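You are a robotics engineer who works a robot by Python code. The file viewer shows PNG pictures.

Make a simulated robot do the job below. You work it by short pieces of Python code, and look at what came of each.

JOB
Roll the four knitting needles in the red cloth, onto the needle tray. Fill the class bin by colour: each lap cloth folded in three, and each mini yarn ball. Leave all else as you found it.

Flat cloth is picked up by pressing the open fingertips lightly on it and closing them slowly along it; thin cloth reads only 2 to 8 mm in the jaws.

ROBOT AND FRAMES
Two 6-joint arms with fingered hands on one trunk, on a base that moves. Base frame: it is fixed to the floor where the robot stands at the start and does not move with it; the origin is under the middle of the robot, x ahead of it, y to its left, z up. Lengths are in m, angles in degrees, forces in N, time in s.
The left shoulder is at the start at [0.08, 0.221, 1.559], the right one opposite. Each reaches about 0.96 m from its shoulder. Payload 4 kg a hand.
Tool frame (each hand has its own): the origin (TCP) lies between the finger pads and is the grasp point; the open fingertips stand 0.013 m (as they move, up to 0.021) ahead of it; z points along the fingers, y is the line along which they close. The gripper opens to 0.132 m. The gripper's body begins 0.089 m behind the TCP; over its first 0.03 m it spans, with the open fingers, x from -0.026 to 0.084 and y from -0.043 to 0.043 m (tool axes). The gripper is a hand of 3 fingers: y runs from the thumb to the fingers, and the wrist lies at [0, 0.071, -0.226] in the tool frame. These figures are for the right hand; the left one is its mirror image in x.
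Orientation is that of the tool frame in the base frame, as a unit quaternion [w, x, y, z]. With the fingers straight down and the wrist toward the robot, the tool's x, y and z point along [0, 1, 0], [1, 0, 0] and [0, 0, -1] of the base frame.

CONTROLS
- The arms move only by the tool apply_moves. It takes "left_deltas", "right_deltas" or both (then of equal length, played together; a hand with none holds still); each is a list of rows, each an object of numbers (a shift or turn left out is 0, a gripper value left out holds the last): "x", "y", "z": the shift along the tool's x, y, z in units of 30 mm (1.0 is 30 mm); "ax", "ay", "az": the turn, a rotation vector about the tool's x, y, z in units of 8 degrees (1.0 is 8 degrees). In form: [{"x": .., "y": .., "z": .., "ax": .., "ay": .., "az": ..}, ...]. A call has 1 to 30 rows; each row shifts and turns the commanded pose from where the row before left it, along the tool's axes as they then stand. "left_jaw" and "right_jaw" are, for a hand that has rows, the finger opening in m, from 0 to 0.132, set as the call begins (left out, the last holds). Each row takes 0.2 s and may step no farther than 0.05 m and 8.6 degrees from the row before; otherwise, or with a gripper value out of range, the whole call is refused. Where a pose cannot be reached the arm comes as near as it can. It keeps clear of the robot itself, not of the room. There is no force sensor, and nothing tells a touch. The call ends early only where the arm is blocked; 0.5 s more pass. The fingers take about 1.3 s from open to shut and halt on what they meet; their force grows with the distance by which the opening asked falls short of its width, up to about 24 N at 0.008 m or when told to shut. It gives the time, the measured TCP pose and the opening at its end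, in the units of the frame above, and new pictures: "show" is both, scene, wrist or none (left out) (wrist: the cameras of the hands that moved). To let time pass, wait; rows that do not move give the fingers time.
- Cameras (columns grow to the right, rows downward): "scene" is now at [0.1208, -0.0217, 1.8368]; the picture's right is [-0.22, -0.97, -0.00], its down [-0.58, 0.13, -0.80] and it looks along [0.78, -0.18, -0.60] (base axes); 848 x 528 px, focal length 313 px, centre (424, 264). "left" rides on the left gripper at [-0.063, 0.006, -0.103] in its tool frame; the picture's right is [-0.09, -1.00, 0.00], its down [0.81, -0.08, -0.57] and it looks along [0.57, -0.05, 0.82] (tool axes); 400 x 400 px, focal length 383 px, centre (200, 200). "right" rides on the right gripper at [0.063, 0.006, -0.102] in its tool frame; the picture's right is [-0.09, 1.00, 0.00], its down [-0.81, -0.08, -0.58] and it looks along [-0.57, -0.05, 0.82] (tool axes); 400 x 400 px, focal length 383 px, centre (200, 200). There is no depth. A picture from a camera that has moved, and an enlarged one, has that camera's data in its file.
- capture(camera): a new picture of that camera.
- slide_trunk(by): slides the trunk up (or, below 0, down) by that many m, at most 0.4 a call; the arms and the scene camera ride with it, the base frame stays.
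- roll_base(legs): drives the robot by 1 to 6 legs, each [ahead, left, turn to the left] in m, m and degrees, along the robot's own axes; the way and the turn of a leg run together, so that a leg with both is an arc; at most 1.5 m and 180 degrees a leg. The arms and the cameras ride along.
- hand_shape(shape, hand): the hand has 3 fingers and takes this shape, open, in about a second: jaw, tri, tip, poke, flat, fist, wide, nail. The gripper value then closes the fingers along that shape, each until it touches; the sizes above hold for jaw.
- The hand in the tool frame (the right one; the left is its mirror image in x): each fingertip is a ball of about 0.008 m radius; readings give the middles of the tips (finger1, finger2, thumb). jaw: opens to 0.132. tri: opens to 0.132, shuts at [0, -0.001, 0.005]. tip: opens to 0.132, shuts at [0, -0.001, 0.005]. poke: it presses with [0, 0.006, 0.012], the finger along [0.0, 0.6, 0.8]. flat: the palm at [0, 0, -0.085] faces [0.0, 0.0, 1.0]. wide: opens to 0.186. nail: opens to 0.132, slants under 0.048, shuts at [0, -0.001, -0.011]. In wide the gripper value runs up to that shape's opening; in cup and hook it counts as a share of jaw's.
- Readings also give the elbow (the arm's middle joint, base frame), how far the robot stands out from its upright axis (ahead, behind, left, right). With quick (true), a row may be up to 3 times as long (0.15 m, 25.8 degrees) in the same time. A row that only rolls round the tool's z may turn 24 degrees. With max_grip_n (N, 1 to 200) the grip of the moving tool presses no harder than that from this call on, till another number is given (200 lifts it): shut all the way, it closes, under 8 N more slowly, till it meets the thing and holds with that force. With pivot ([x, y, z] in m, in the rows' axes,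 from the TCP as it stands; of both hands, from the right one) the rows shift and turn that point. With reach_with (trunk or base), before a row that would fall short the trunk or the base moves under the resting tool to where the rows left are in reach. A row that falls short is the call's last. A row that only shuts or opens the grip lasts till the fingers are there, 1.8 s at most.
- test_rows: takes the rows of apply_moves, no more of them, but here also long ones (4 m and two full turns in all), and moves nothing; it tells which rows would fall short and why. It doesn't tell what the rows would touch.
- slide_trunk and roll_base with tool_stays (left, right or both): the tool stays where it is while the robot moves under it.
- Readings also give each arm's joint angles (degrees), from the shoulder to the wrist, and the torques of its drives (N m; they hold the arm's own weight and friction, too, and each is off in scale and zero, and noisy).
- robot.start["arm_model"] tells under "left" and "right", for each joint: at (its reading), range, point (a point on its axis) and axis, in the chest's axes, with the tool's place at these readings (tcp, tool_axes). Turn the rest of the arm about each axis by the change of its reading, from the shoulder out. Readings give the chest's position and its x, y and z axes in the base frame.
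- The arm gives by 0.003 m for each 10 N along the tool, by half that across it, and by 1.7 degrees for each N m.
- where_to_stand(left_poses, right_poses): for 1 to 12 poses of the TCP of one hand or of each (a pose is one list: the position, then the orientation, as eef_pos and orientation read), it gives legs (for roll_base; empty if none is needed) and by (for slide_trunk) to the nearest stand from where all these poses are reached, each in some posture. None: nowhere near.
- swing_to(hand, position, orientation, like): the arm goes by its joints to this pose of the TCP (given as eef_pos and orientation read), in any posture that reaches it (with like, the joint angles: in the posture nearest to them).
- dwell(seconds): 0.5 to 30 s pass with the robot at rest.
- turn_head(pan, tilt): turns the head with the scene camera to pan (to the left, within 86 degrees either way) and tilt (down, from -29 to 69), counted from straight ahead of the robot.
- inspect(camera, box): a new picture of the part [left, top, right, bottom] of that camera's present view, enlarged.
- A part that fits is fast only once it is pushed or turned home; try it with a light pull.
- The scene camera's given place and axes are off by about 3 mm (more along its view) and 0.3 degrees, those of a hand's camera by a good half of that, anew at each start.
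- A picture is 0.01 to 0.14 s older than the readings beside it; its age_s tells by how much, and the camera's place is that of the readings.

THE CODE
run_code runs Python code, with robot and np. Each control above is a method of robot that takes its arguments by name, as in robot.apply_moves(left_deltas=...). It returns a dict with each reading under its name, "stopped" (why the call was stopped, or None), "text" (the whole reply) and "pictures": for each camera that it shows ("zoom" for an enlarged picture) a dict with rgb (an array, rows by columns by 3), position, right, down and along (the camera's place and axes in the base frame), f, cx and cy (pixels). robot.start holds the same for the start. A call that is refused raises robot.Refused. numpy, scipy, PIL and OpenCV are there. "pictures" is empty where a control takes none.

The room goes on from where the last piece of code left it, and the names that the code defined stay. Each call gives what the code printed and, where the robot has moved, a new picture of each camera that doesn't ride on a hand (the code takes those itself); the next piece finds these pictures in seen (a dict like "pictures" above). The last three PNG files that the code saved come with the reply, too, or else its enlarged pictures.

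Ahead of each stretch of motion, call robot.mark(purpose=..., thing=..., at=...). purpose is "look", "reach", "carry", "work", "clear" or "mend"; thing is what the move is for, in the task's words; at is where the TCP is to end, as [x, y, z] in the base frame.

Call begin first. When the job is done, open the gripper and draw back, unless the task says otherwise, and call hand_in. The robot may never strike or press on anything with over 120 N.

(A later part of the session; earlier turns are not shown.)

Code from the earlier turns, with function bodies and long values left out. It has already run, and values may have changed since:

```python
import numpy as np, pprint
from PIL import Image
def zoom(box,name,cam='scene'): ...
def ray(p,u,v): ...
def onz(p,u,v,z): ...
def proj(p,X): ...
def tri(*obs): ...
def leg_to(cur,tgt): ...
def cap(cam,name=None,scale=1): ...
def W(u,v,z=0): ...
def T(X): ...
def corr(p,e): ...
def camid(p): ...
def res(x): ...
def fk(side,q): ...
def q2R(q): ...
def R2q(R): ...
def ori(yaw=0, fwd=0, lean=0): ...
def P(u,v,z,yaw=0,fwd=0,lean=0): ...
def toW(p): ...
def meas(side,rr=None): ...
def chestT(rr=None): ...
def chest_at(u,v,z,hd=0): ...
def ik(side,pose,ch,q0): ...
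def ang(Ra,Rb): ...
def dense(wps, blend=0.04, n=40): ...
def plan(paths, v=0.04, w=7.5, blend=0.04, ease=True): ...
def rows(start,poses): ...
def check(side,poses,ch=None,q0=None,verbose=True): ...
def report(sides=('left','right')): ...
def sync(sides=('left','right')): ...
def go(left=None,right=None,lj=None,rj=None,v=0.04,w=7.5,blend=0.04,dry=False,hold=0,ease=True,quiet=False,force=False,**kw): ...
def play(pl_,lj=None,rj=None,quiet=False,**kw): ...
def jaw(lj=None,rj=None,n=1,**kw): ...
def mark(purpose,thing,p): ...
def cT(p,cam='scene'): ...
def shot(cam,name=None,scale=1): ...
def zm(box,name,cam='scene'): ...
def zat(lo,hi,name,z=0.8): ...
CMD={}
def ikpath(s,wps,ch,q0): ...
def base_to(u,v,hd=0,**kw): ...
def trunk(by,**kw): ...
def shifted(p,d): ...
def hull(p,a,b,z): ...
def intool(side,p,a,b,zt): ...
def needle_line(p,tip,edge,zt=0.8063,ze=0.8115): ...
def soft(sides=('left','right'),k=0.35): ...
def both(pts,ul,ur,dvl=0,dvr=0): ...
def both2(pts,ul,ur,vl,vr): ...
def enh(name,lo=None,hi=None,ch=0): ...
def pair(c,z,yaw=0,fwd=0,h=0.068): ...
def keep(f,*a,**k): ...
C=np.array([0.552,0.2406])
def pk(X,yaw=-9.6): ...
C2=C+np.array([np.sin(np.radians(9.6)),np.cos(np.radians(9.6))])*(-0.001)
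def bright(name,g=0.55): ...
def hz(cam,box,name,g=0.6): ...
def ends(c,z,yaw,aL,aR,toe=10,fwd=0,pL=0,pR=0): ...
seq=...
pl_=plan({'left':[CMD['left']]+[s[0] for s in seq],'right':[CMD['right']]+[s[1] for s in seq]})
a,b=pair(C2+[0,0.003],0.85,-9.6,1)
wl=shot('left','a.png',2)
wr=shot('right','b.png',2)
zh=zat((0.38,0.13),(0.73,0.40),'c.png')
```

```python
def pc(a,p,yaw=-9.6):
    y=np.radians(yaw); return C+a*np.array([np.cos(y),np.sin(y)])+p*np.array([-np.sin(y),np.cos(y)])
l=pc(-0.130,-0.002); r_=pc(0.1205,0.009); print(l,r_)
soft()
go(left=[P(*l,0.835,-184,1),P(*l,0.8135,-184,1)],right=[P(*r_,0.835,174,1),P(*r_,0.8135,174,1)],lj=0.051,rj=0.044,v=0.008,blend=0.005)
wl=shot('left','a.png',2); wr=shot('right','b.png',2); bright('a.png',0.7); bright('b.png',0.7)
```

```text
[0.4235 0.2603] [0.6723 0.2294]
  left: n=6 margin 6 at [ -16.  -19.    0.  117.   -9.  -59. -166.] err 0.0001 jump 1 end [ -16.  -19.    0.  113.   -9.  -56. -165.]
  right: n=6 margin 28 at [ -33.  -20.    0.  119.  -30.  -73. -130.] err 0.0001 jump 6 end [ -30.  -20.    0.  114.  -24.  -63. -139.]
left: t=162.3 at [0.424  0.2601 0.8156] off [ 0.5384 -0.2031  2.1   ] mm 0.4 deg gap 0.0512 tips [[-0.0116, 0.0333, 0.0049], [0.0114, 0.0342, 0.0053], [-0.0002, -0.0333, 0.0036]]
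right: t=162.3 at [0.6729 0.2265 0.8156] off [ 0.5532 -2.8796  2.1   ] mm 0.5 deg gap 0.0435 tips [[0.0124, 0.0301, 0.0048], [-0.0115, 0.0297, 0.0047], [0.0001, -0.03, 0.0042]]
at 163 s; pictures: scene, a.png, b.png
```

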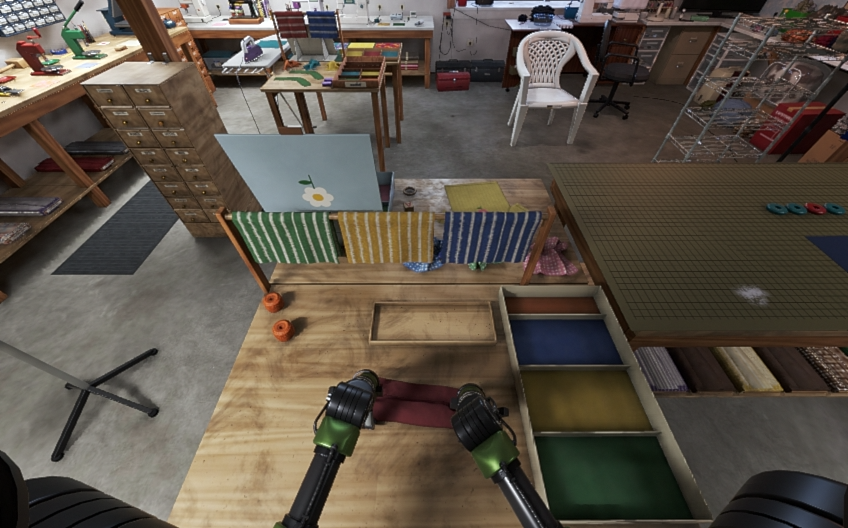

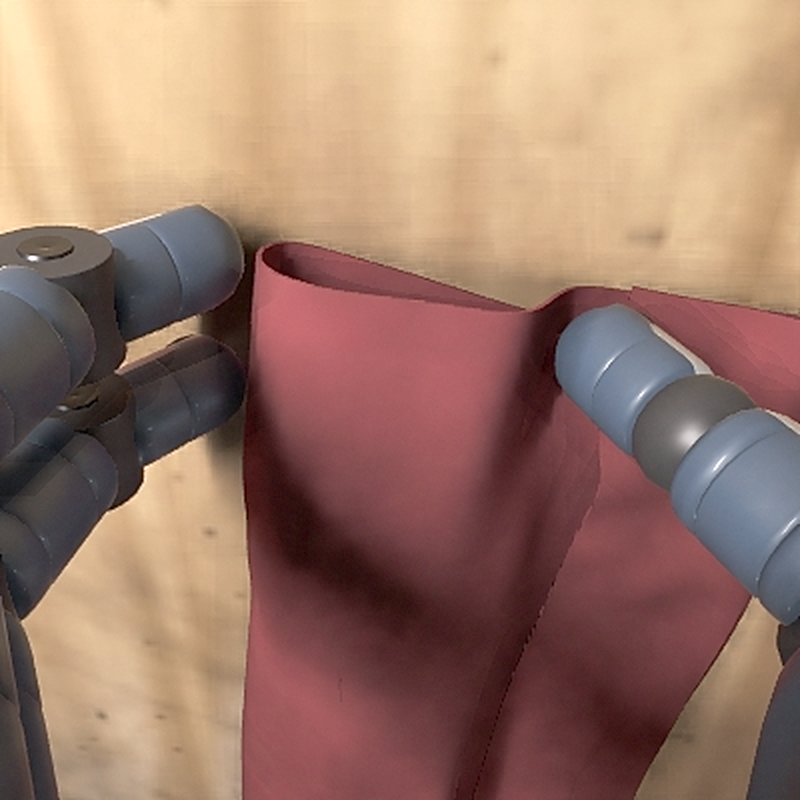

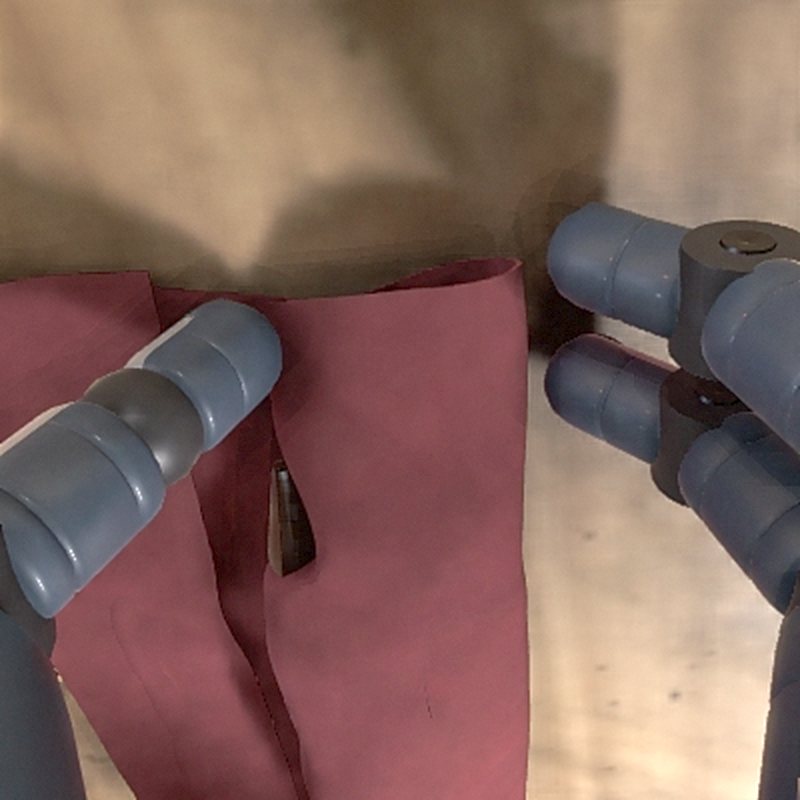

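```python
l=pc(-0.127,-0.002); r_=pc(0.1165,0.0105)
go(left=[P(*pc(-0.129,-0.002),0.819,-184,1),P(*l,0.8135,-184,1)],right=[P(*pc(0.119,0.011),0.819,174,1),P(*r_,0.8135,174,1)],v=0.004,blend=0.002)
jaw(0.0,0.0,max_grip_n=7,n=10)
wl=shot('left','a.png',2); wr=shot('right','b.png',2); bright('a.png',0.7); bright('b.png',0.7)
zh=zat((0.38,0.13),(0.73,0.40),'c.png'); bright('c.png',0.7)
```

```text
left: n=4 margin 7 at [ -16.  -19.    0.  114.   -9.  -57. -165.] err 0.0000 jump 1 end [ -17.  -19.    0.  113.  -10.  -57. -164.]
  right: n=4 margin 32 at [ -30.  -20.    0.  115.  -24.  -64. -140.] err 0.0002 jump 2 end [ -30.  -20.    0.  114.  -24.  -63. -139.]
left: t=164.2 at [0.427  0.2604 0.8149] off [0.5475 0.6075 1.4   ] mm 0.3 deg gap 0.0519 tips [[-0.0116, 0.0333, 0.0049], [0.0114, 0.0342, 0.0053], [-0.0002, -0.0333, 0.0036]]
right: t=164.2 at [0.6685 0.2309 0.8157] off [-0.1073 -0.611   2.2   ] mm 0.5 deg gap 0.0456 tips [[0.0124, 0.0301, 0.0048], [-0.0115, 0.0297, 0.0047], [0.0001, -0.0309, 0.0049]]
left: t=167.0 at [0.4276 0.2597 0.8149] off [ 1.162  -0.0798  1.4   ] mm 0.3 deg gap 0.0001 tips [[-0.0118, 0.0022, 0.0046], [0.0118, 0.0067, 0.0063], [0.0008, -0.0108, 0.0043]]
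right: t=167.0 at [0.6673 0.2304 0.816 ] off [-1.2902 -1.1593  2.5   ] mm 0.5 deg gap 0.0002 tips [[0.0123, 0.003, 0.0054], [-0.0129, 0.0047, 0.0059], [0.0, -0.0093, 0.004]]
at 168 s; pictures: scene, a.png, b.png, c.png
```

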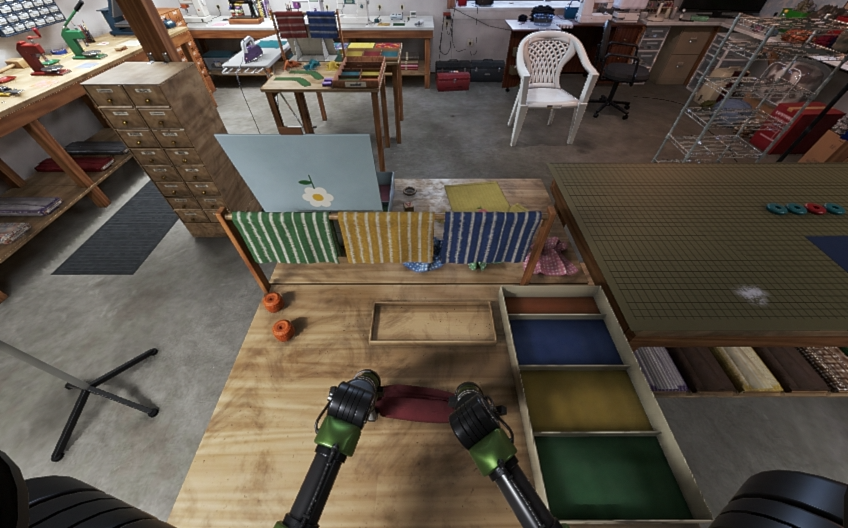

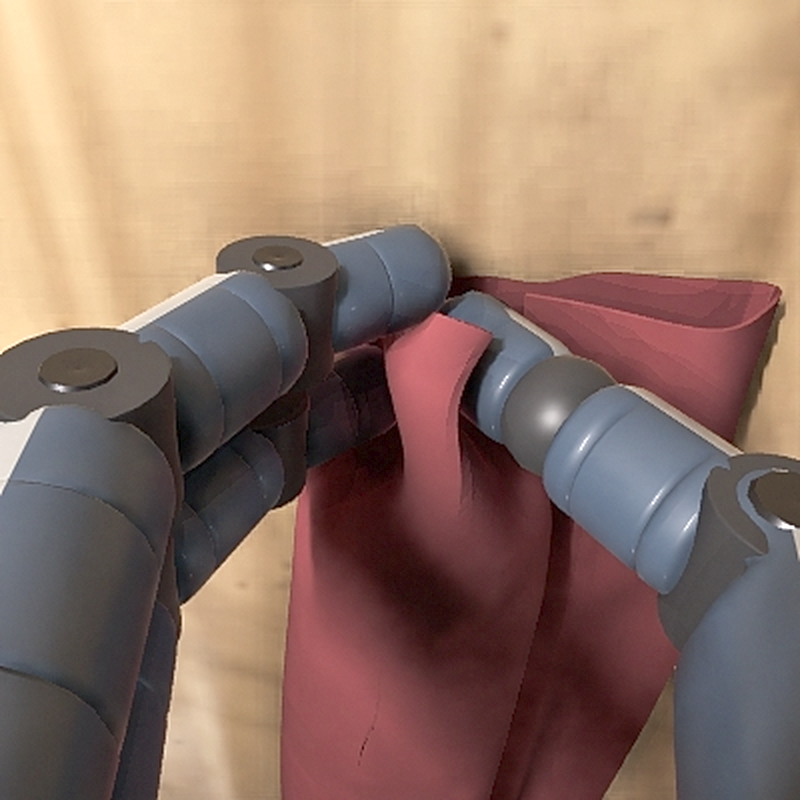

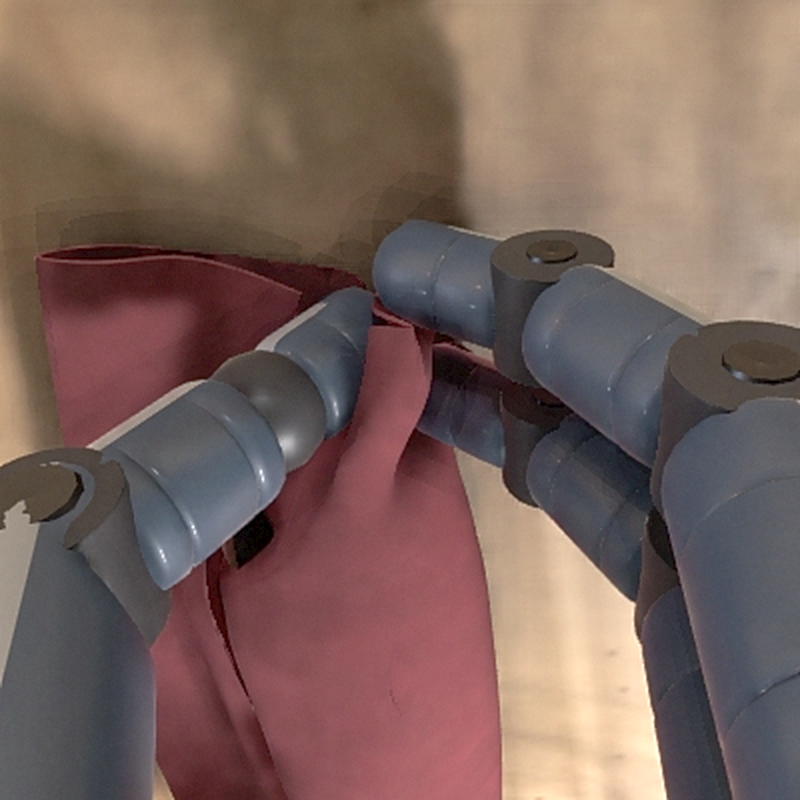

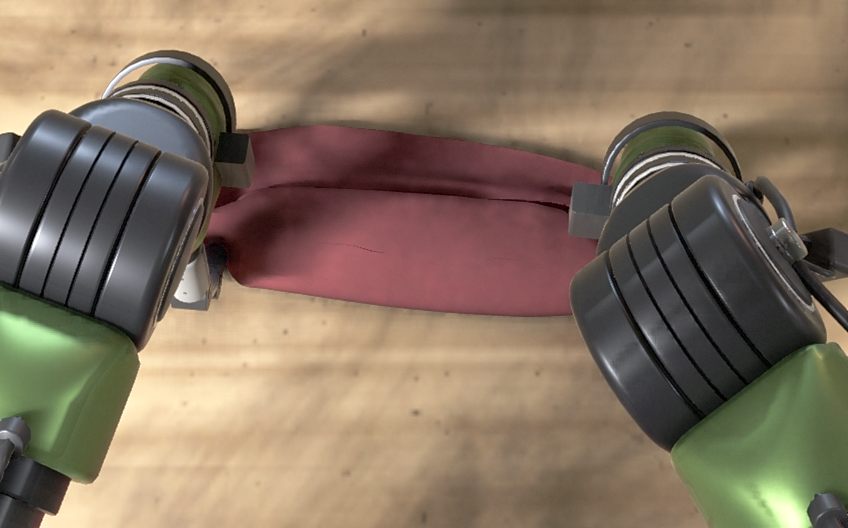

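```python
mark('work','red cloth with the needles',P(r_[0],r_[1]+0.01,0.855))
go(left=[P(l[0],l[1]+0.002,0.83,-184,1),P(l[0]+0.001,l[1]+0.006,0.856,-184,1)],right=[P(r_[0],r_[1]+0.002,0.83,174,1),P(r_[0],r_[1]+0.008,0.856,174,1)],v=0.008,max_grip_n=12)
wl=shot('left','a.png',2); wr=shot('right','b.png',2); bright('a.png',0.7); bright('b.png',0.7)
zh=zat((0.38,0.13),(0.73,0.40),'c.png'); bright('c.png',0.7)
```

```text
left: n=7 margin 6 at [ -17.  -18.    0.  120.   -9.  -64. -166.] err 0.0001 jump 1 end [ -17.  -18.    0.  120.   -9.  -64. -166.]
  right: n=7 margin 27 at [ -29.  -18.    0.  120.  -23.  -70. -143.] err 0.0001 jump 2 end [ -29.  -18.    0.  120.  -23.  -70. -143.]
left: t=169.3 at [0.4281 0.2658 0.855 ] off [ 0.6714  0.0063 -1.    ] mm 0.3 deg gap 0.0001 tips [[-0.0118, 0.0022, 0.0046], [0.0116, 0.0048, 0.0057], [0.0002, -0.0104, 0.0034]]
right: t=169.3 at [0.6694 0.2383 0.8556] off [ 0.7723 -1.2628 -0.4   ] mm 0.4 deg gap 0.0002 tips [[0.0123, 0.003, 0.0054], [-0.0129, 0.0047, 0.0059], [-0.0001, -0.0076, 0.0039]]
at 171 s; pictures: scene, a.png, b.png, c.png
```

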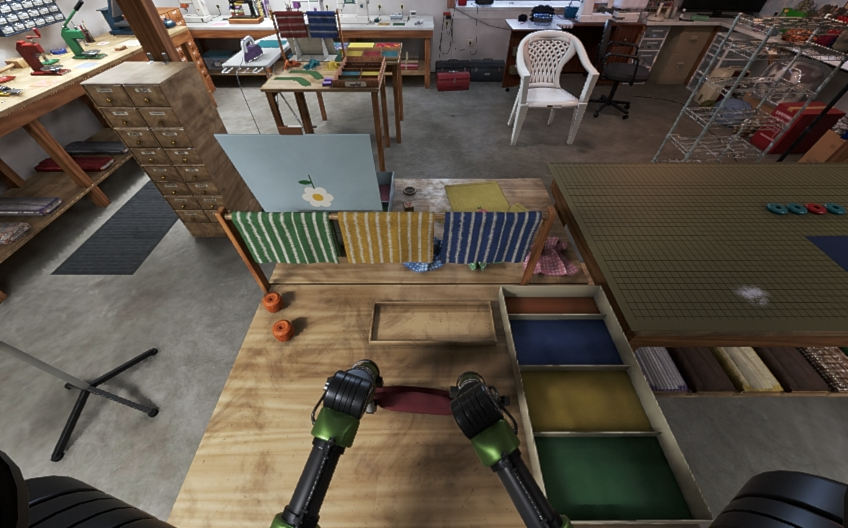

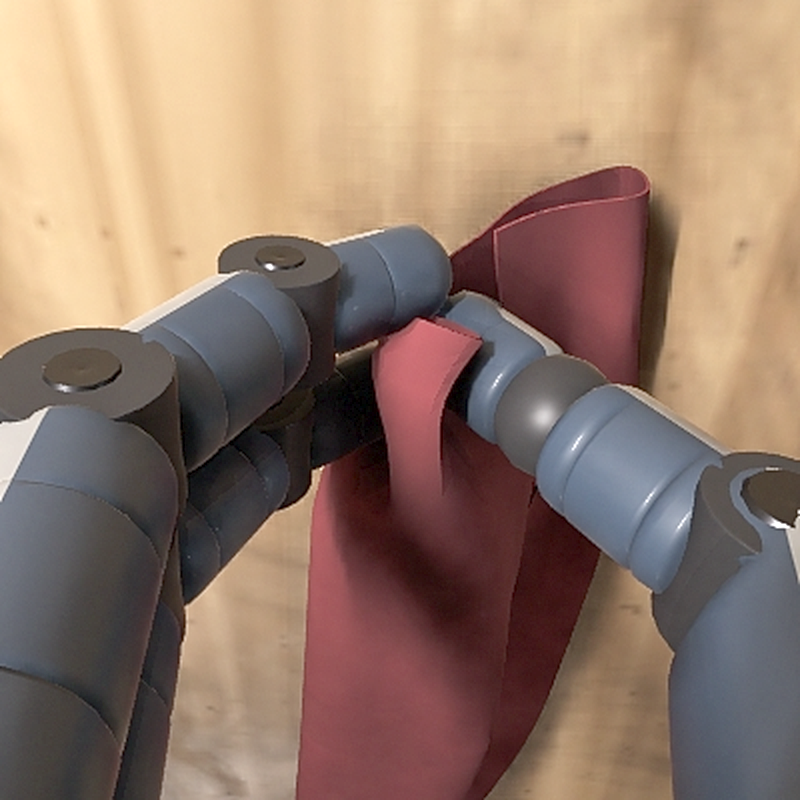

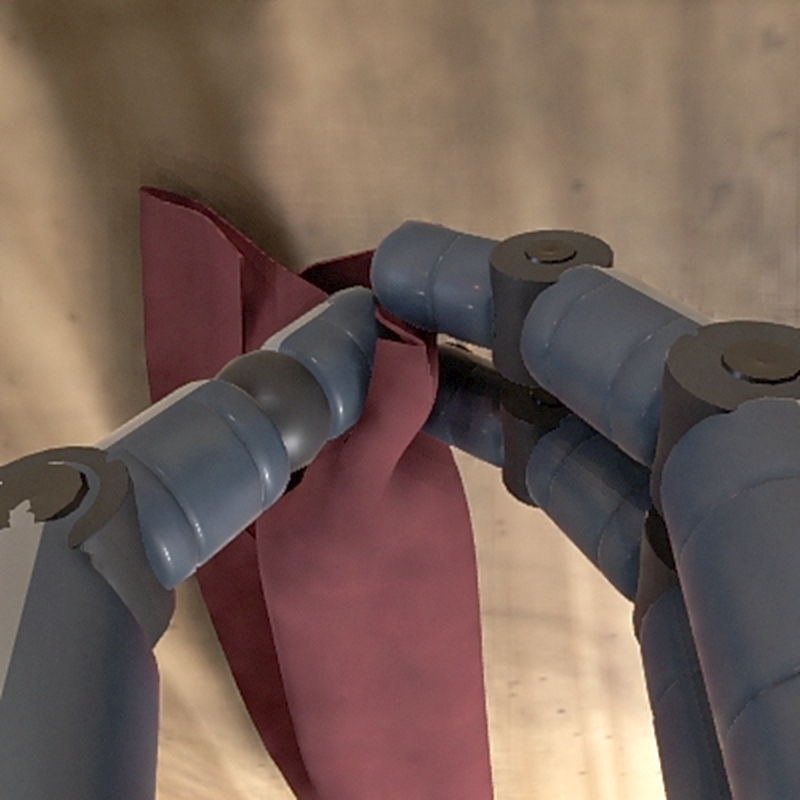

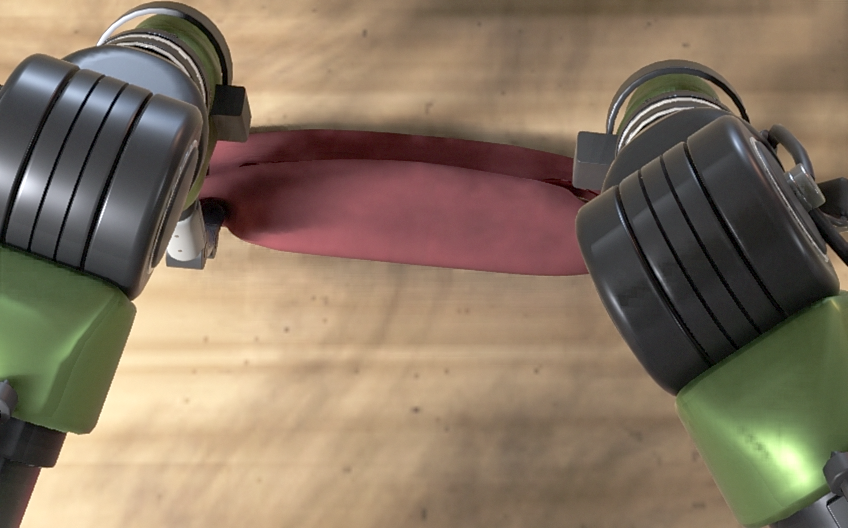

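```python
DL=np.linalg.norm(CMD['right'][0][:2]-CMD['left'][0][:2]); print(DL)
def hold(c,z,yaw,yl,yr,fwd=1,d=None):
    d=d or DL; y=np.radians(yaw); e=np.array([np.cos(y),np.sin(y)])*d/2; c=np.array(c)
    return P(*(c-e),z,yl,fwd),P(*(c+e),z,yr,fwd)
mark('carry','red cloth roll with the needles',P(0.71,0.53,0.84))
s1_=hold((0.556,0.275),0.90,-5,-182,174); s2_=hold((0.57,0.33),0.935,-2.5,-180,174)
go(left=[s1_[0],s2_[0]],right=[s1_[1],s2_[1]],v=0.016)
wl=shot('left','a.png',2); wr=shot('right','b.png',2); bright('a.png',0.7); bright('b.png',0.7)
zh=zat((0.38,0.2),(0.76,0.45),'c.png',z=[0.8,0.93]); bright('c.png',0.7)
```

```text
0.24260259222405428
  left: n=9 margin 6 at [ -17.  -17.    0.  120.   -9.  -65. -166.] err 0.0001 jump 3 end [ -17.   -4.    0.  120.  -11.  -79. -164.]
  right: n=9 margin 14 at [ -19.   -5.    0.  122.  -15.  -81. -158.] err 0.0001 jump 2 end [ -19.   -5.    0.  122.  -15.  -81. -158.]
left: t=173.4 at [0.4503 0.3344 0.9338] off [ 1.4659 -0.9061 -1.2   ] mm 0.4 deg gap 0.0001 tips [[-0.0118, 0.0022, 0.0046], [0.0116, 0.0048, 0.0057], [0.0002, -0.0104, 0.0034]]
right: t=173.4 at [0.6907 0.3244 0.9342] off [-0.5142 -0.3049 -0.8   ] mm 0.4 deg gap 0.0002 tips [[0.0123, 0.003, 0.0054], [-0.0129, 0.0047, 0.0059], [-0.0001, -0.0076, 0.0039]]
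at 174 s; pictures: scene, a.png, b.png, c.png
```

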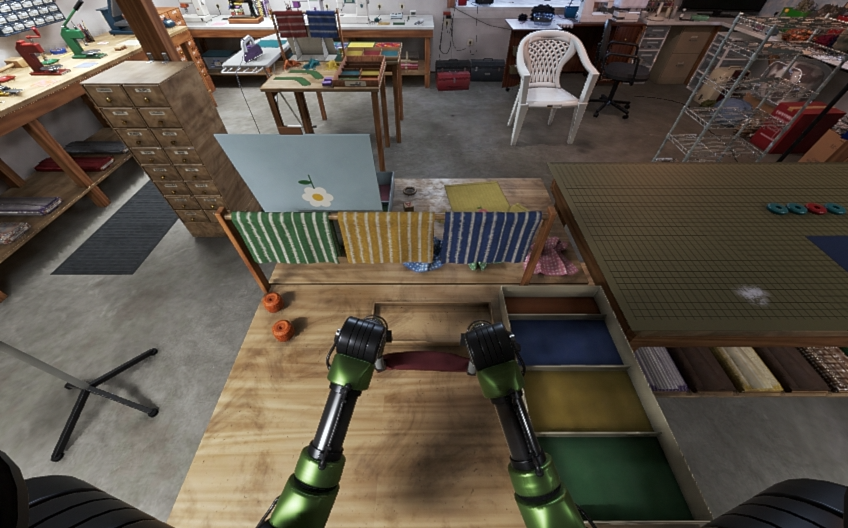

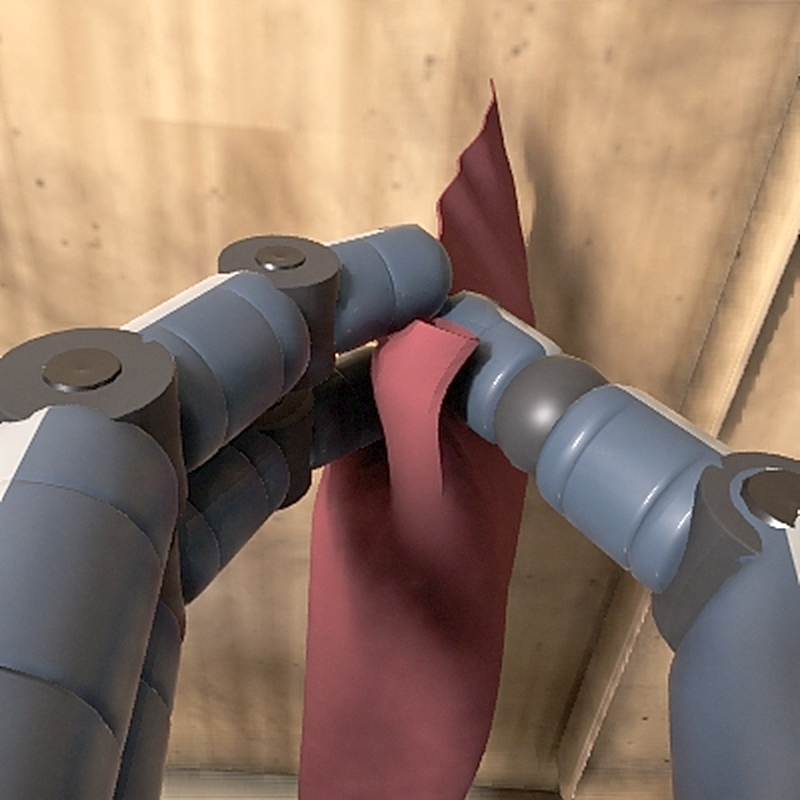

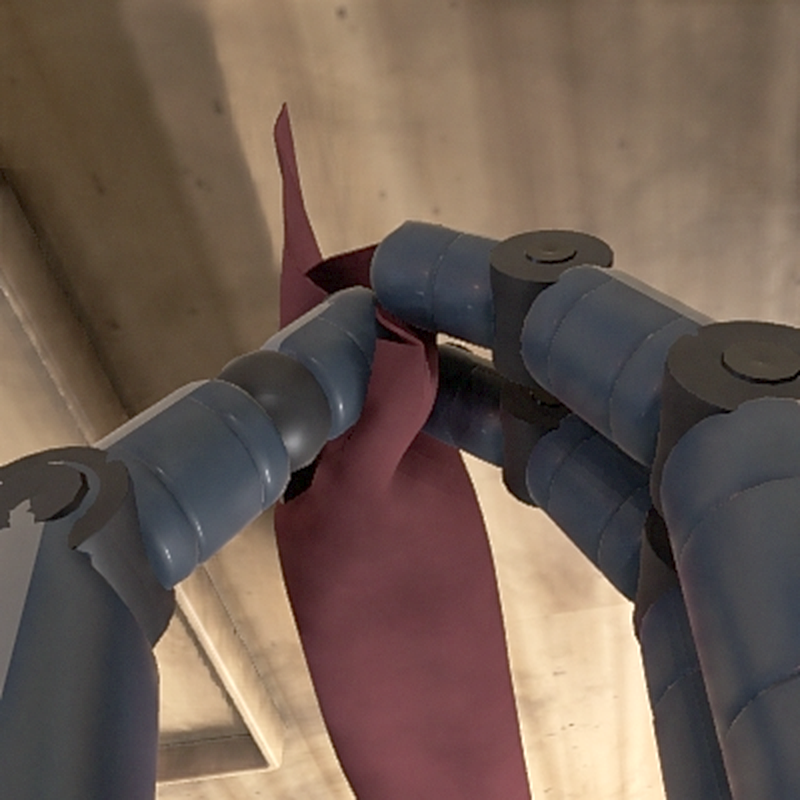

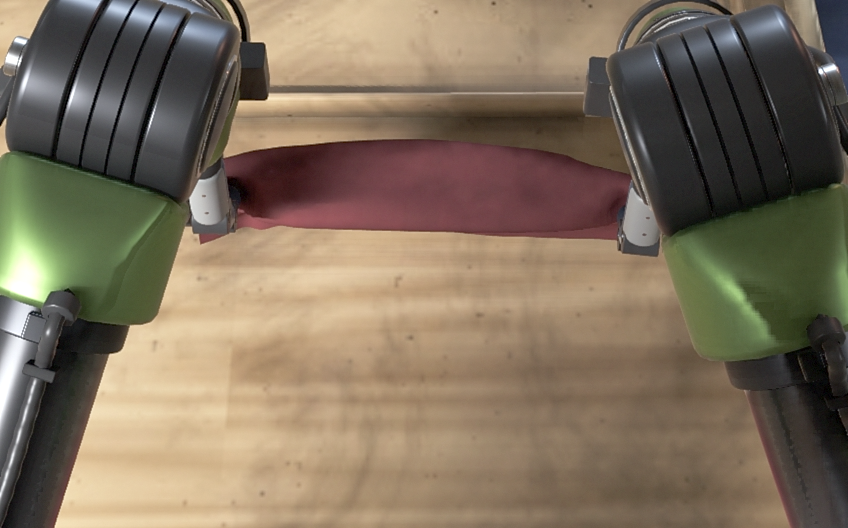

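```python
print(tri((wl,492/2,80/2),(zh,200,243)))
for z in (0.82,0.83,0.84,0.85): print(z,hull(wl,492,80,z),hull(wr,285,102,z),onz(zh,200,243,z),onz(zh,560,238,z))
for z in (0.91,0.92,0.93): print(z,onz(zh,420,140,z),onz(zh,420,231,z), hull(wl,302,780,z),hull(wl,482,780,z))
```

```text
(array([0.4327, 0.3565, 0.8093]), [0.0003, 0.0003])
0.82 [0.4307 0.3556 0.82  ] [0.7071 0.3509 0.82  ] [0.4342 0.3517 0.82  ] [0.6516 0.3556 0.82  ]
0.83 [0.4287 0.3545 0.83  ] [0.7092 0.3492 0.83  ] [0.4357 0.3474 0.83  ] [0.6506 0.3513 0.83  ]
0.84 [0.4266 0.3534 0.84  ] [0.7113 0.3475 0.84  ] [0.4372 0.3431 0.84  ] [0.6496 0.347  0.84  ]
0.85 [0.4245 0.3523 0.85  ] [0.7133 0.3457 0.85  ] [0.4387 0.3389 0.85  ] [0.6486 0.3427 0.85  ]
0.91 [0.5666 0.3738 0.91  ] [0.5667 0.3204 0.91  ] [0.62   0.3194 0.91  ] [0.613  0.3745 0.91  ]
0.92 [0.5666 0.3687 0.92  ] [0.5667 0.316  0.92  ] [0.6015 0.3203 0.92  ] [0.595  0.3711 0.92  ]
0.93 [0.5666 0.3636 0.93  ] [0.5667 0.3116 0.93  ] [0.583  0.3213 0.93  ] [0.577  0.3677 0.93  ]
at 174 s; pictures: none, as the robot has not moved
```

```python
mark('carry','red cloth roll with the needles',P(0.712,0.538,0.826))
ss=[hold((0.588,0.435),0.922,0,-177,173),hold((0.591,0.485),0.882,0,-176,173),hold((0.591,0.525),0.85,0,-176,173),hold((0.591,0.538),0.834,0,-176,173)]
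go(left=[s[0] for s in ss],right=[s[1] for s in ss],v=[0.022,0.016,0.012,0.008],blend=0.02)
wl=shot('left','a.png',2); wr=shot('right','b.png',2); bright('a.png',0.7); bright('b.png',0.7)
zh=zat((0.38,0.42),(0.8,0.62),'c.png',z=[0.8,0.85]); bright('c.png',0.7)
```

```text
left: n=17 margin 8 at [ -17.   -2.    0.  118.  -11.  -79. -164.] err 0.0002 jump 4 end [ -14.   26.    0.   64.  -14.  -53. -158.]
  right: n=17 margin 10 at [ -11.   12.    0.   97.  -12.  -72. -162.] err 0.0002 jump 4 end [  -9.   24.    0.   66.  -12.  -54. -160.]
left: t=177.6 at [0.4706 0.5393 0.8334] off [ 0.8612  1.3029 -0.6   ] mm 0.3 deg gap 0.0001 tips [[-0.0118, 0.0022, 0.0046], [0.0116, 0.0048, 0.0057], [0.0002, -0.0104, 0.0034]]
right: t=177.6 at [0.7121 0.5364 0.8342] off [-0.1993 -1.5678  0.2   ] mm 0.4 deg gap 0.0002 tips [[0.0123, 0.003, 0.0054], [-0.0129, 0.0047, 0.0059], [-0.0001, -0.0076, 0.0039]]
at 179 s; pictures: scene, a.png, b.png, c.png
```

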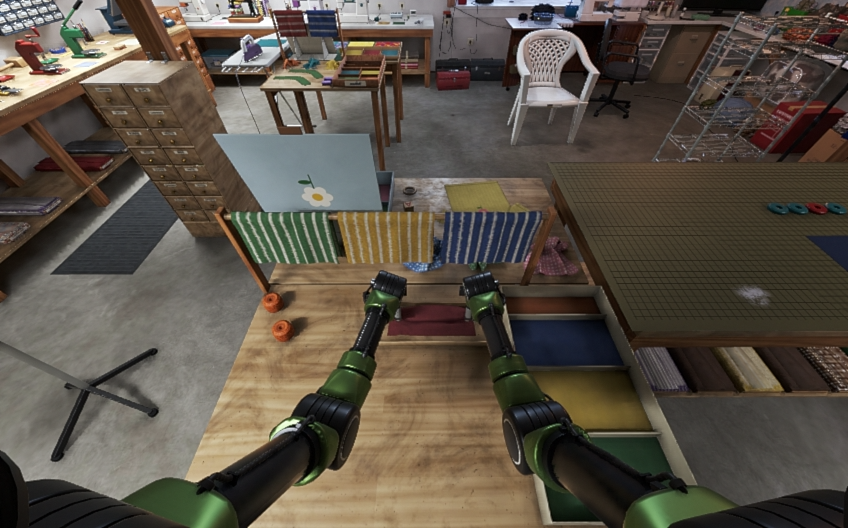

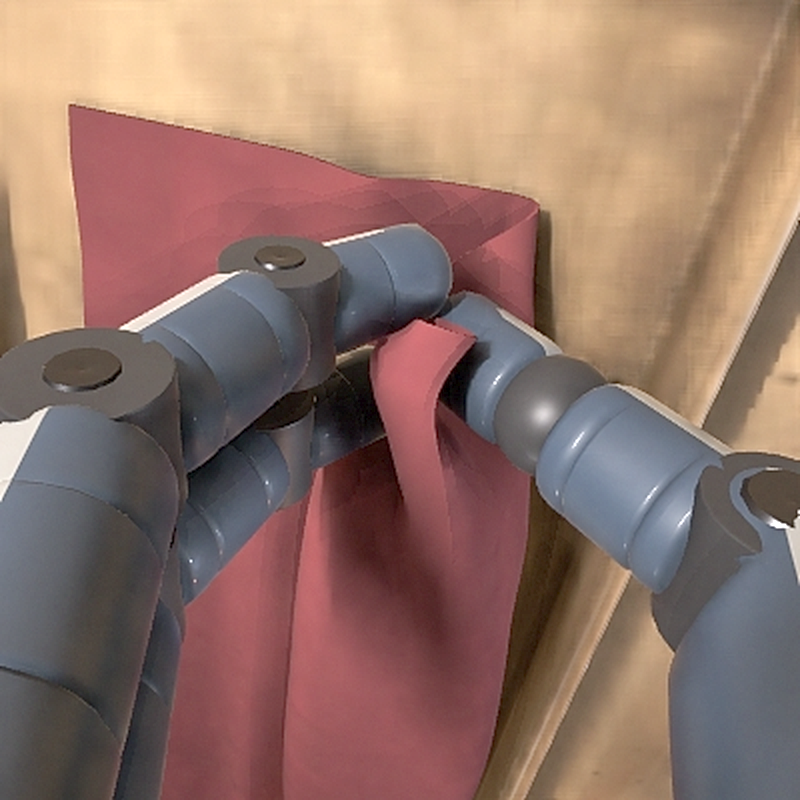

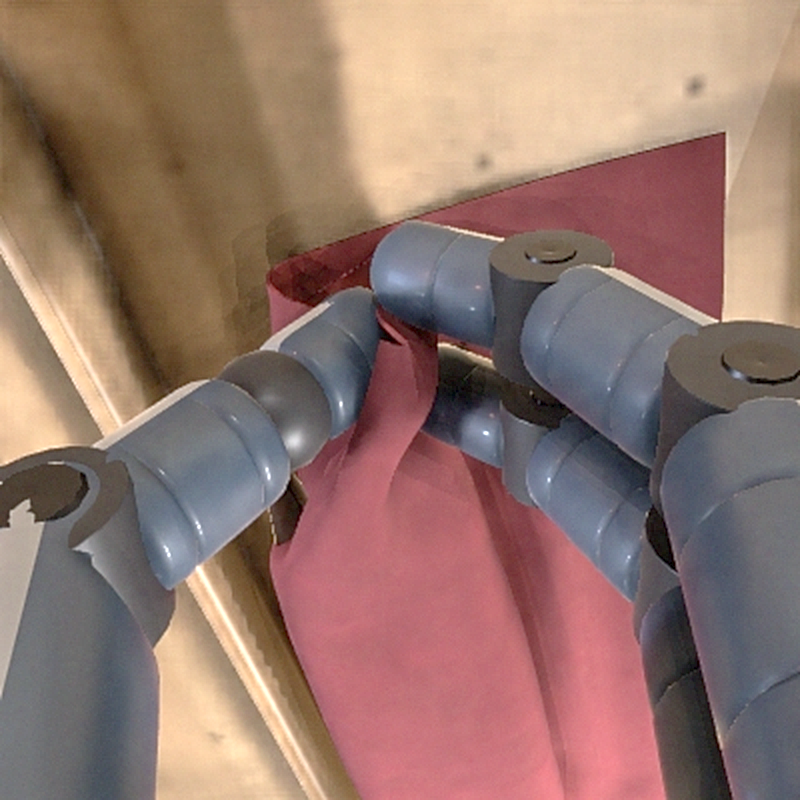

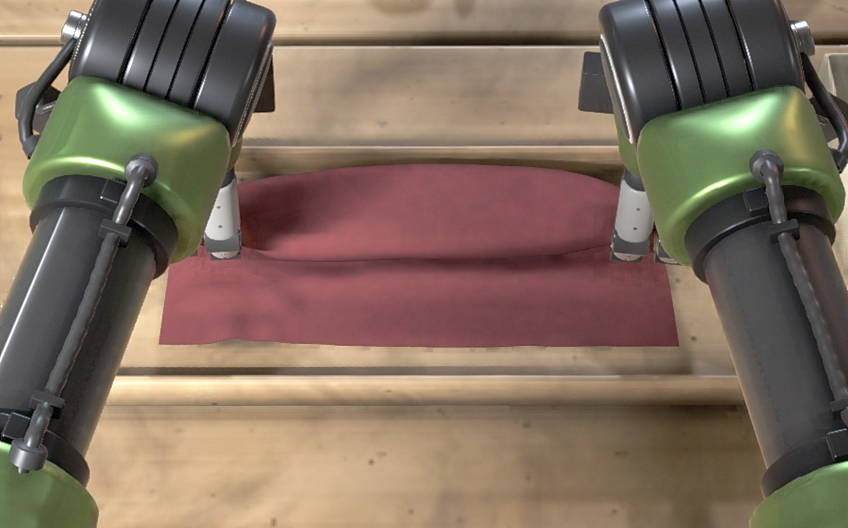

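```python
print('tail',onz(zh,160,344,0.808),onz(zh,420,347,0.808),onz(zh,679,346,0.808),'near',onz(zh,420,260,0.818),'far',onz(zh,420,164,0.828),'rim',onz(zh,420,377,0.8245),onz(zh,420,147,0.8245))
mark('work','red cloth roll with the needles',P(0.708,0.475,0.832))
ss=[hold((0.591,0.522),0.834,0,-176,173,-14,DL-0.003),hold((0.591,0.506),0.834,0,-176,173,-28,DL-0.007)]
go(left=[s[0] for s in ss],right=[s[1] for s in ss],v=0.006,w=5)
wl=shot('left','a.png',2); wr=shot('right','b.png',2); bright('a.png',0.7); bright('b.png',0.7)
zh=zat((0.38,0.42),(0.8,0.62),'c.png',z=[0.8,0.85]); bright('c.png',0.7)
```

```text
tail [0.4507 0.4769 0.808 ] [0.589  0.4756 0.808 ] [0.7268 0.4768 0.808 ] near [0.5895 0.523  0.818 ] far [0.59   0.5793 0.828 ] rim [0.5883 0.4491 0.8245] [0.5903 0.5934 0.8245]
  left: n=7 margin 15 at [ -14.   23.    0.   68.  -15.  -52. -157.] err 0.0000 jump 8 end [ -20.    5.    0.   83.  -47.  -31. -128.]
  right: n=7 margin 13 at [ -10.   22.    0.   70.  -14.  -52. -159.] err 0.0000 jump 8 end [ -14.    4.    0.   85.  -44.  -29. -131.]
left: t=181.3 at [0.4752 0.5066 0.8341] off [1.9772 0.6052 0.1   ] mm 0.1 deg gap 0.0001 tips [[-0.0118, 0.0022, 0.0046], [0.0116, 0.0048, 0.0057], [0.0002, -0.0104, 0.0034]]
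right: t=181.3 at [0.7083 0.506  0.8335] off [-0.4622 -0.0378 -0.5   ] mm 0.5 deg gap 0.0002 tips [[0.0123, 0.003, 0.0054], [-0.0129, 0.0047, 0.0059], [-0.0001, -0.0076, 0.0039]]
at 182 s; pictures: scene, a.png, b.png, c.png
```

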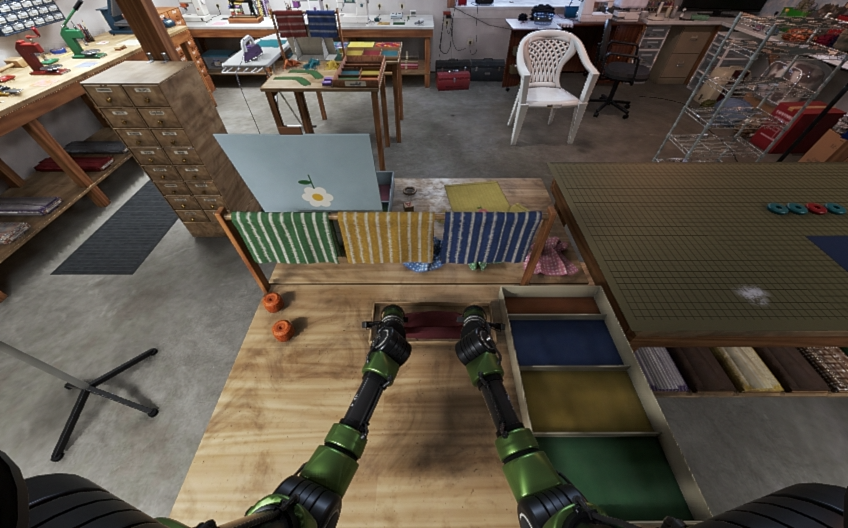

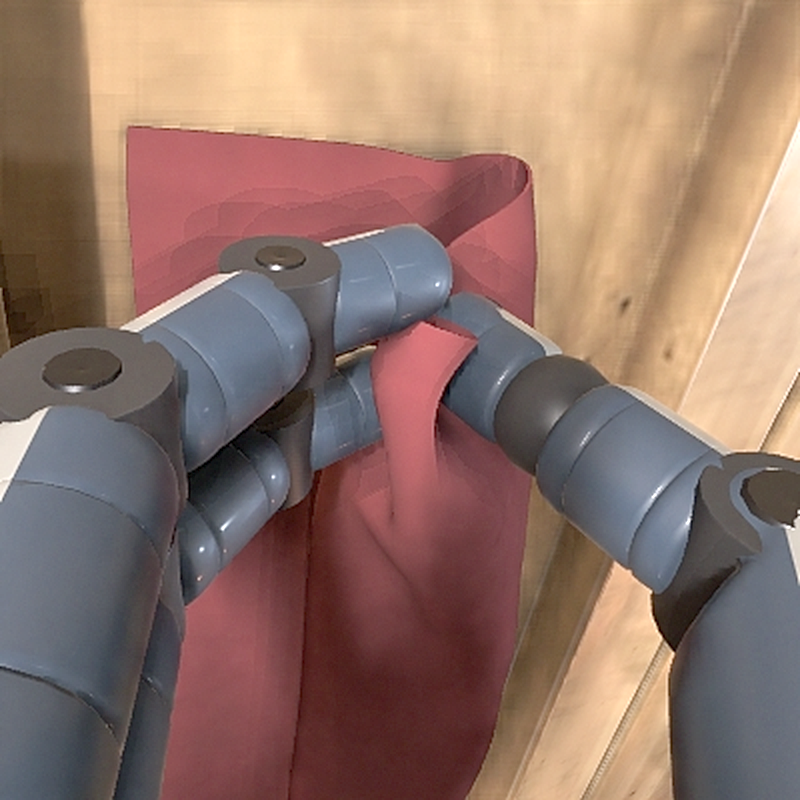

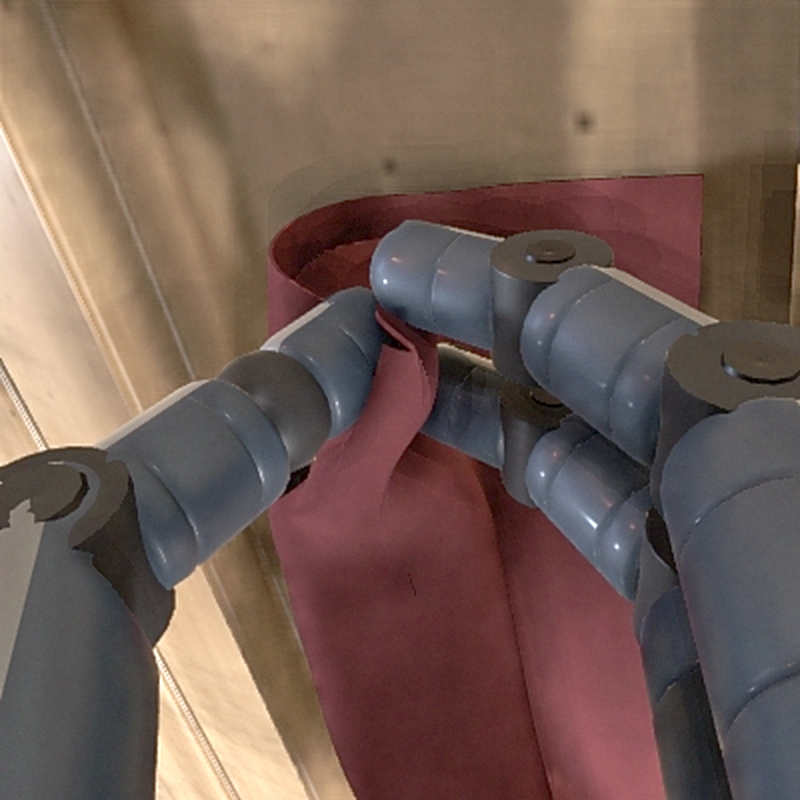

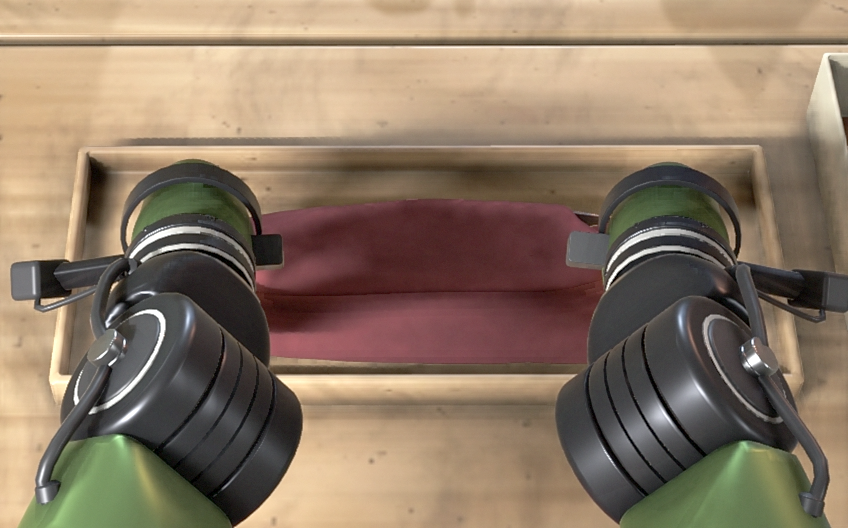

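```python
print('tail',onz(zh,420,362,0.808),'near',onz(zh,420,293,0.818),'far',onz(zh,420,199,0.828))
mark('clear','red cloth roll with the needles',P(0.725,0.52,0.87))
ss=[hold((0.591,0.511),0.836,0,-176,173,-20,DL-0.005),hold((0.591,0.514),0.842,0,-176,173,-14,DL+0.004),hold((0.591,0.52),0.868,0,-176,173,-4,DL+0.015)]
go(left=[s[0] for s in ss],right=[s[1] for s in ss],lj=0.026,rj=0.026,v=[0.003,0.004,0.012],w=5,blend=0.003,max_grip_n=200)
wl=shot('left','a.png',2); wr=shot('right','b.png',2); bright('a.png',0.7); bright('b.png',0.7)
zh=zat((0.38,0.42),(0.8,0.62),'c.png',z=[0.8,0.85]); bright('c.png',0.7)
```

```text
tail [0.5889 0.4663 0.808 ] near [0.5892 0.502  0.818 ] far [0.5897 0.5555 0.828 ]
  left: n=8 margin 14 at [ -14.   19.    0.   80.  -15.  -57. -158.] err 0.0000 jump 7 end [ -14.   19.    0.   80.  -15.  -57. -158.]
  right: n=8 margin 11 at [  -9.   17.    0.   81.  -13.  -57. -161.] err 0.0000 jump 7 end [  -9.   17.    0.   81.  -13.  -57. -161.]
left: t=183.9 at [0.4646 0.5196 0.8684] off [ 2.4054 -0.3823  0.4   ] mm 0.3 deg gap 0.0264 tips [[-0.0116, 0.021, 0.0048], [0.0117, 0.0208, 0.0051], [-0.0001, -0.0222, 0.0035]]
right: t=183.9 at [0.7185 0.519  0.8687] off [-1.3438 -0.9611  0.7   ] mm 0.3 deg gap 0.0274 tips [[0.0119, 0.0212, 0.0047], [-0.0116, 0.0211, 0.0052], [0.0005, -0.0218, 0.004]]
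at 186 s; pictures: scene, a.png, b.png, c.png
```

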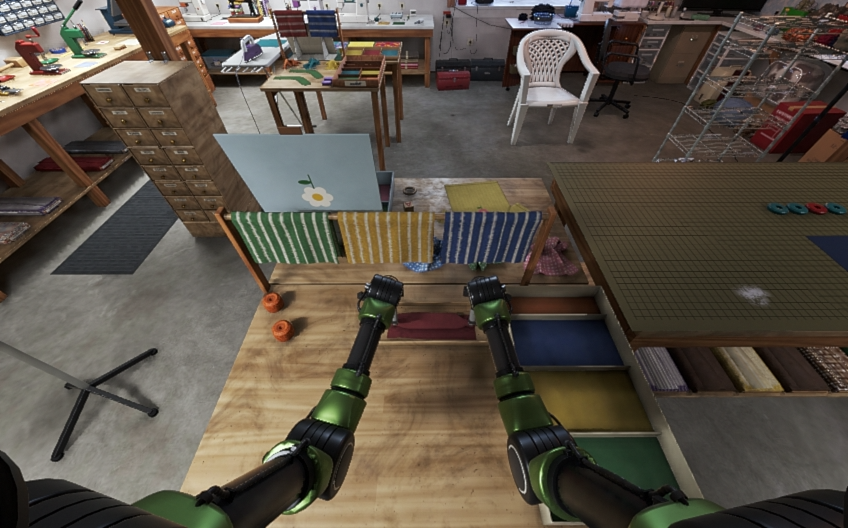

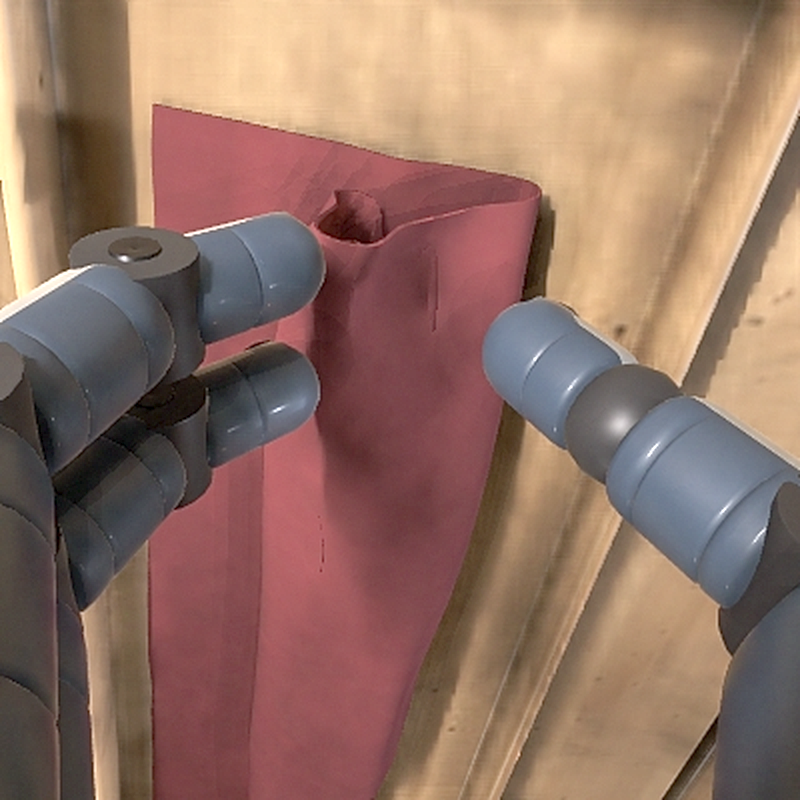

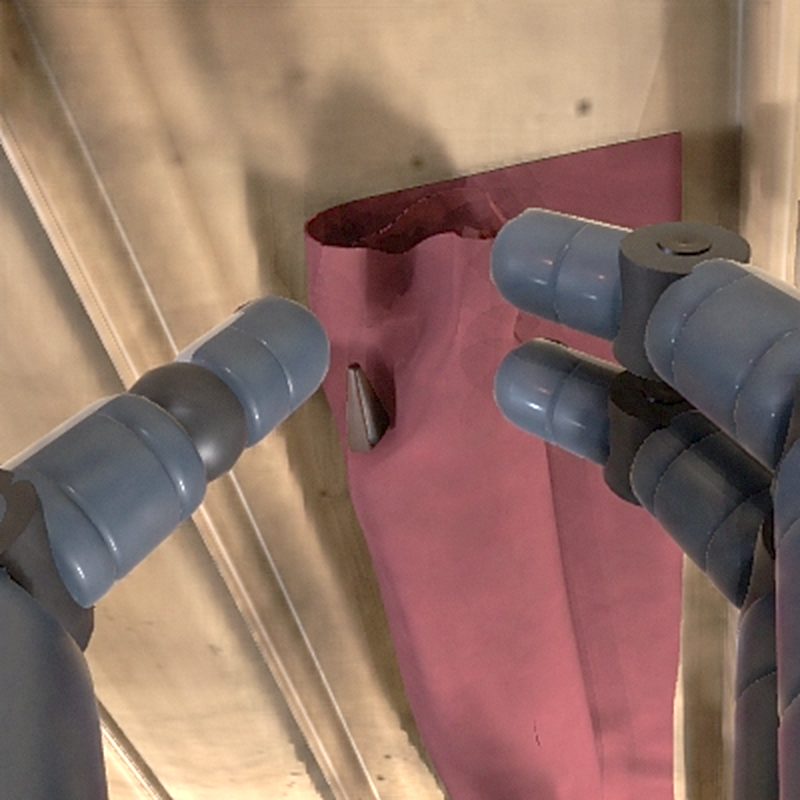

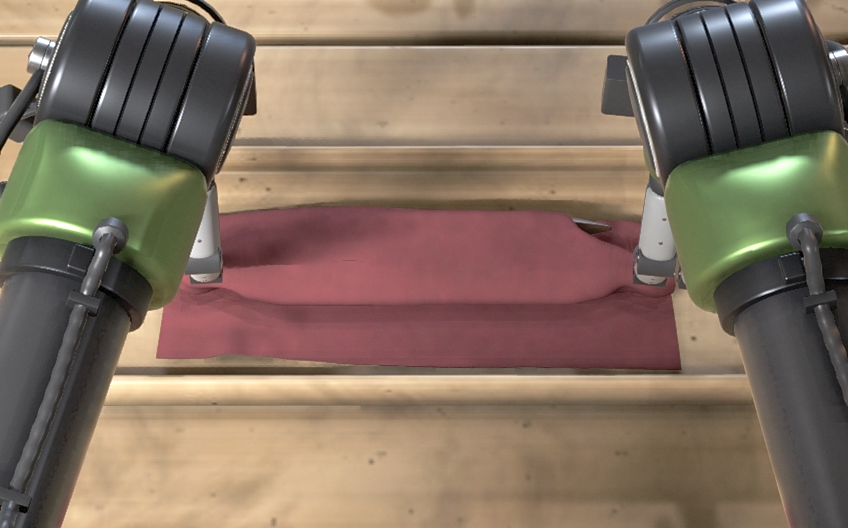

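```python
print('crack',tri((wl,322/2,560/2),(wr,537/2,735/2),(zh,348,260)))
print('tip',tri((wr,354/2,365/2),(zh,610,228)),'hole',tri((wr,360/2,452/2),(zh,573,218)))
print('tail corners',tri((wl,153/2,104/2),(zh,156,358)),tri((wr,681/2,132/2),(zh,681,369)))
print('tail',onz(zh,420,366,0.808),'near',[onz(zh,x,303,0.817) for x in (290,420,560)],'far',[onz(zh,x,y,0.824) for x,y in ((290,209),(420,210),(560,213))])
print('near L/R',hull(wl,262,600,0.817),hull(wr,570,600,0.817),'far L/R',hull(wl,455,600,0.817),hull(wr,385,600,0.817))
pz=hz('left',[130,50,290,210],'a.png',0.7)
pz2=hz('right',[130,70,290,230],'b.png',0.7)
```

```text
crack (array([0.551 , 0.5154, 0.8306]), [0.0013, 0.0009, 0.0007])
tip (array([0.6936, 0.5393, 0.8254]), [0.0002, 0.0002]) hole (array([0.673 , 0.5422, 0.8309]), [0.0003, 0.0003])
tail corners (array([0.4492, 0.4707, 0.8045]), [0.0006, 0.0006]) (array([0.7263, 0.4638, 0.807 ]), [0.0003, 0.0003])
tail [0.5888 0.4643 0.808 ] near [array([0.5194, 0.4966, 0.817 ]), array([0.5891, 0.4968, 0.817 ]), array([0.6642, 0.4971, 0.817 ])] far [array([0.5178, 0.5516, 0.824 ]), array([0.5897, 0.5512, 0.824 ]), array([0.667 , 0.5496, 0.824 ])]
near L/R [0.5849 0.502  0.817 ] [0.5979 0.4987 0.817 ] far L/R [0.5803 0.5598 0.817 ] [0.6051 0.5532 0.817 ]
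at 187 s; pictures: a.png, b.png
```

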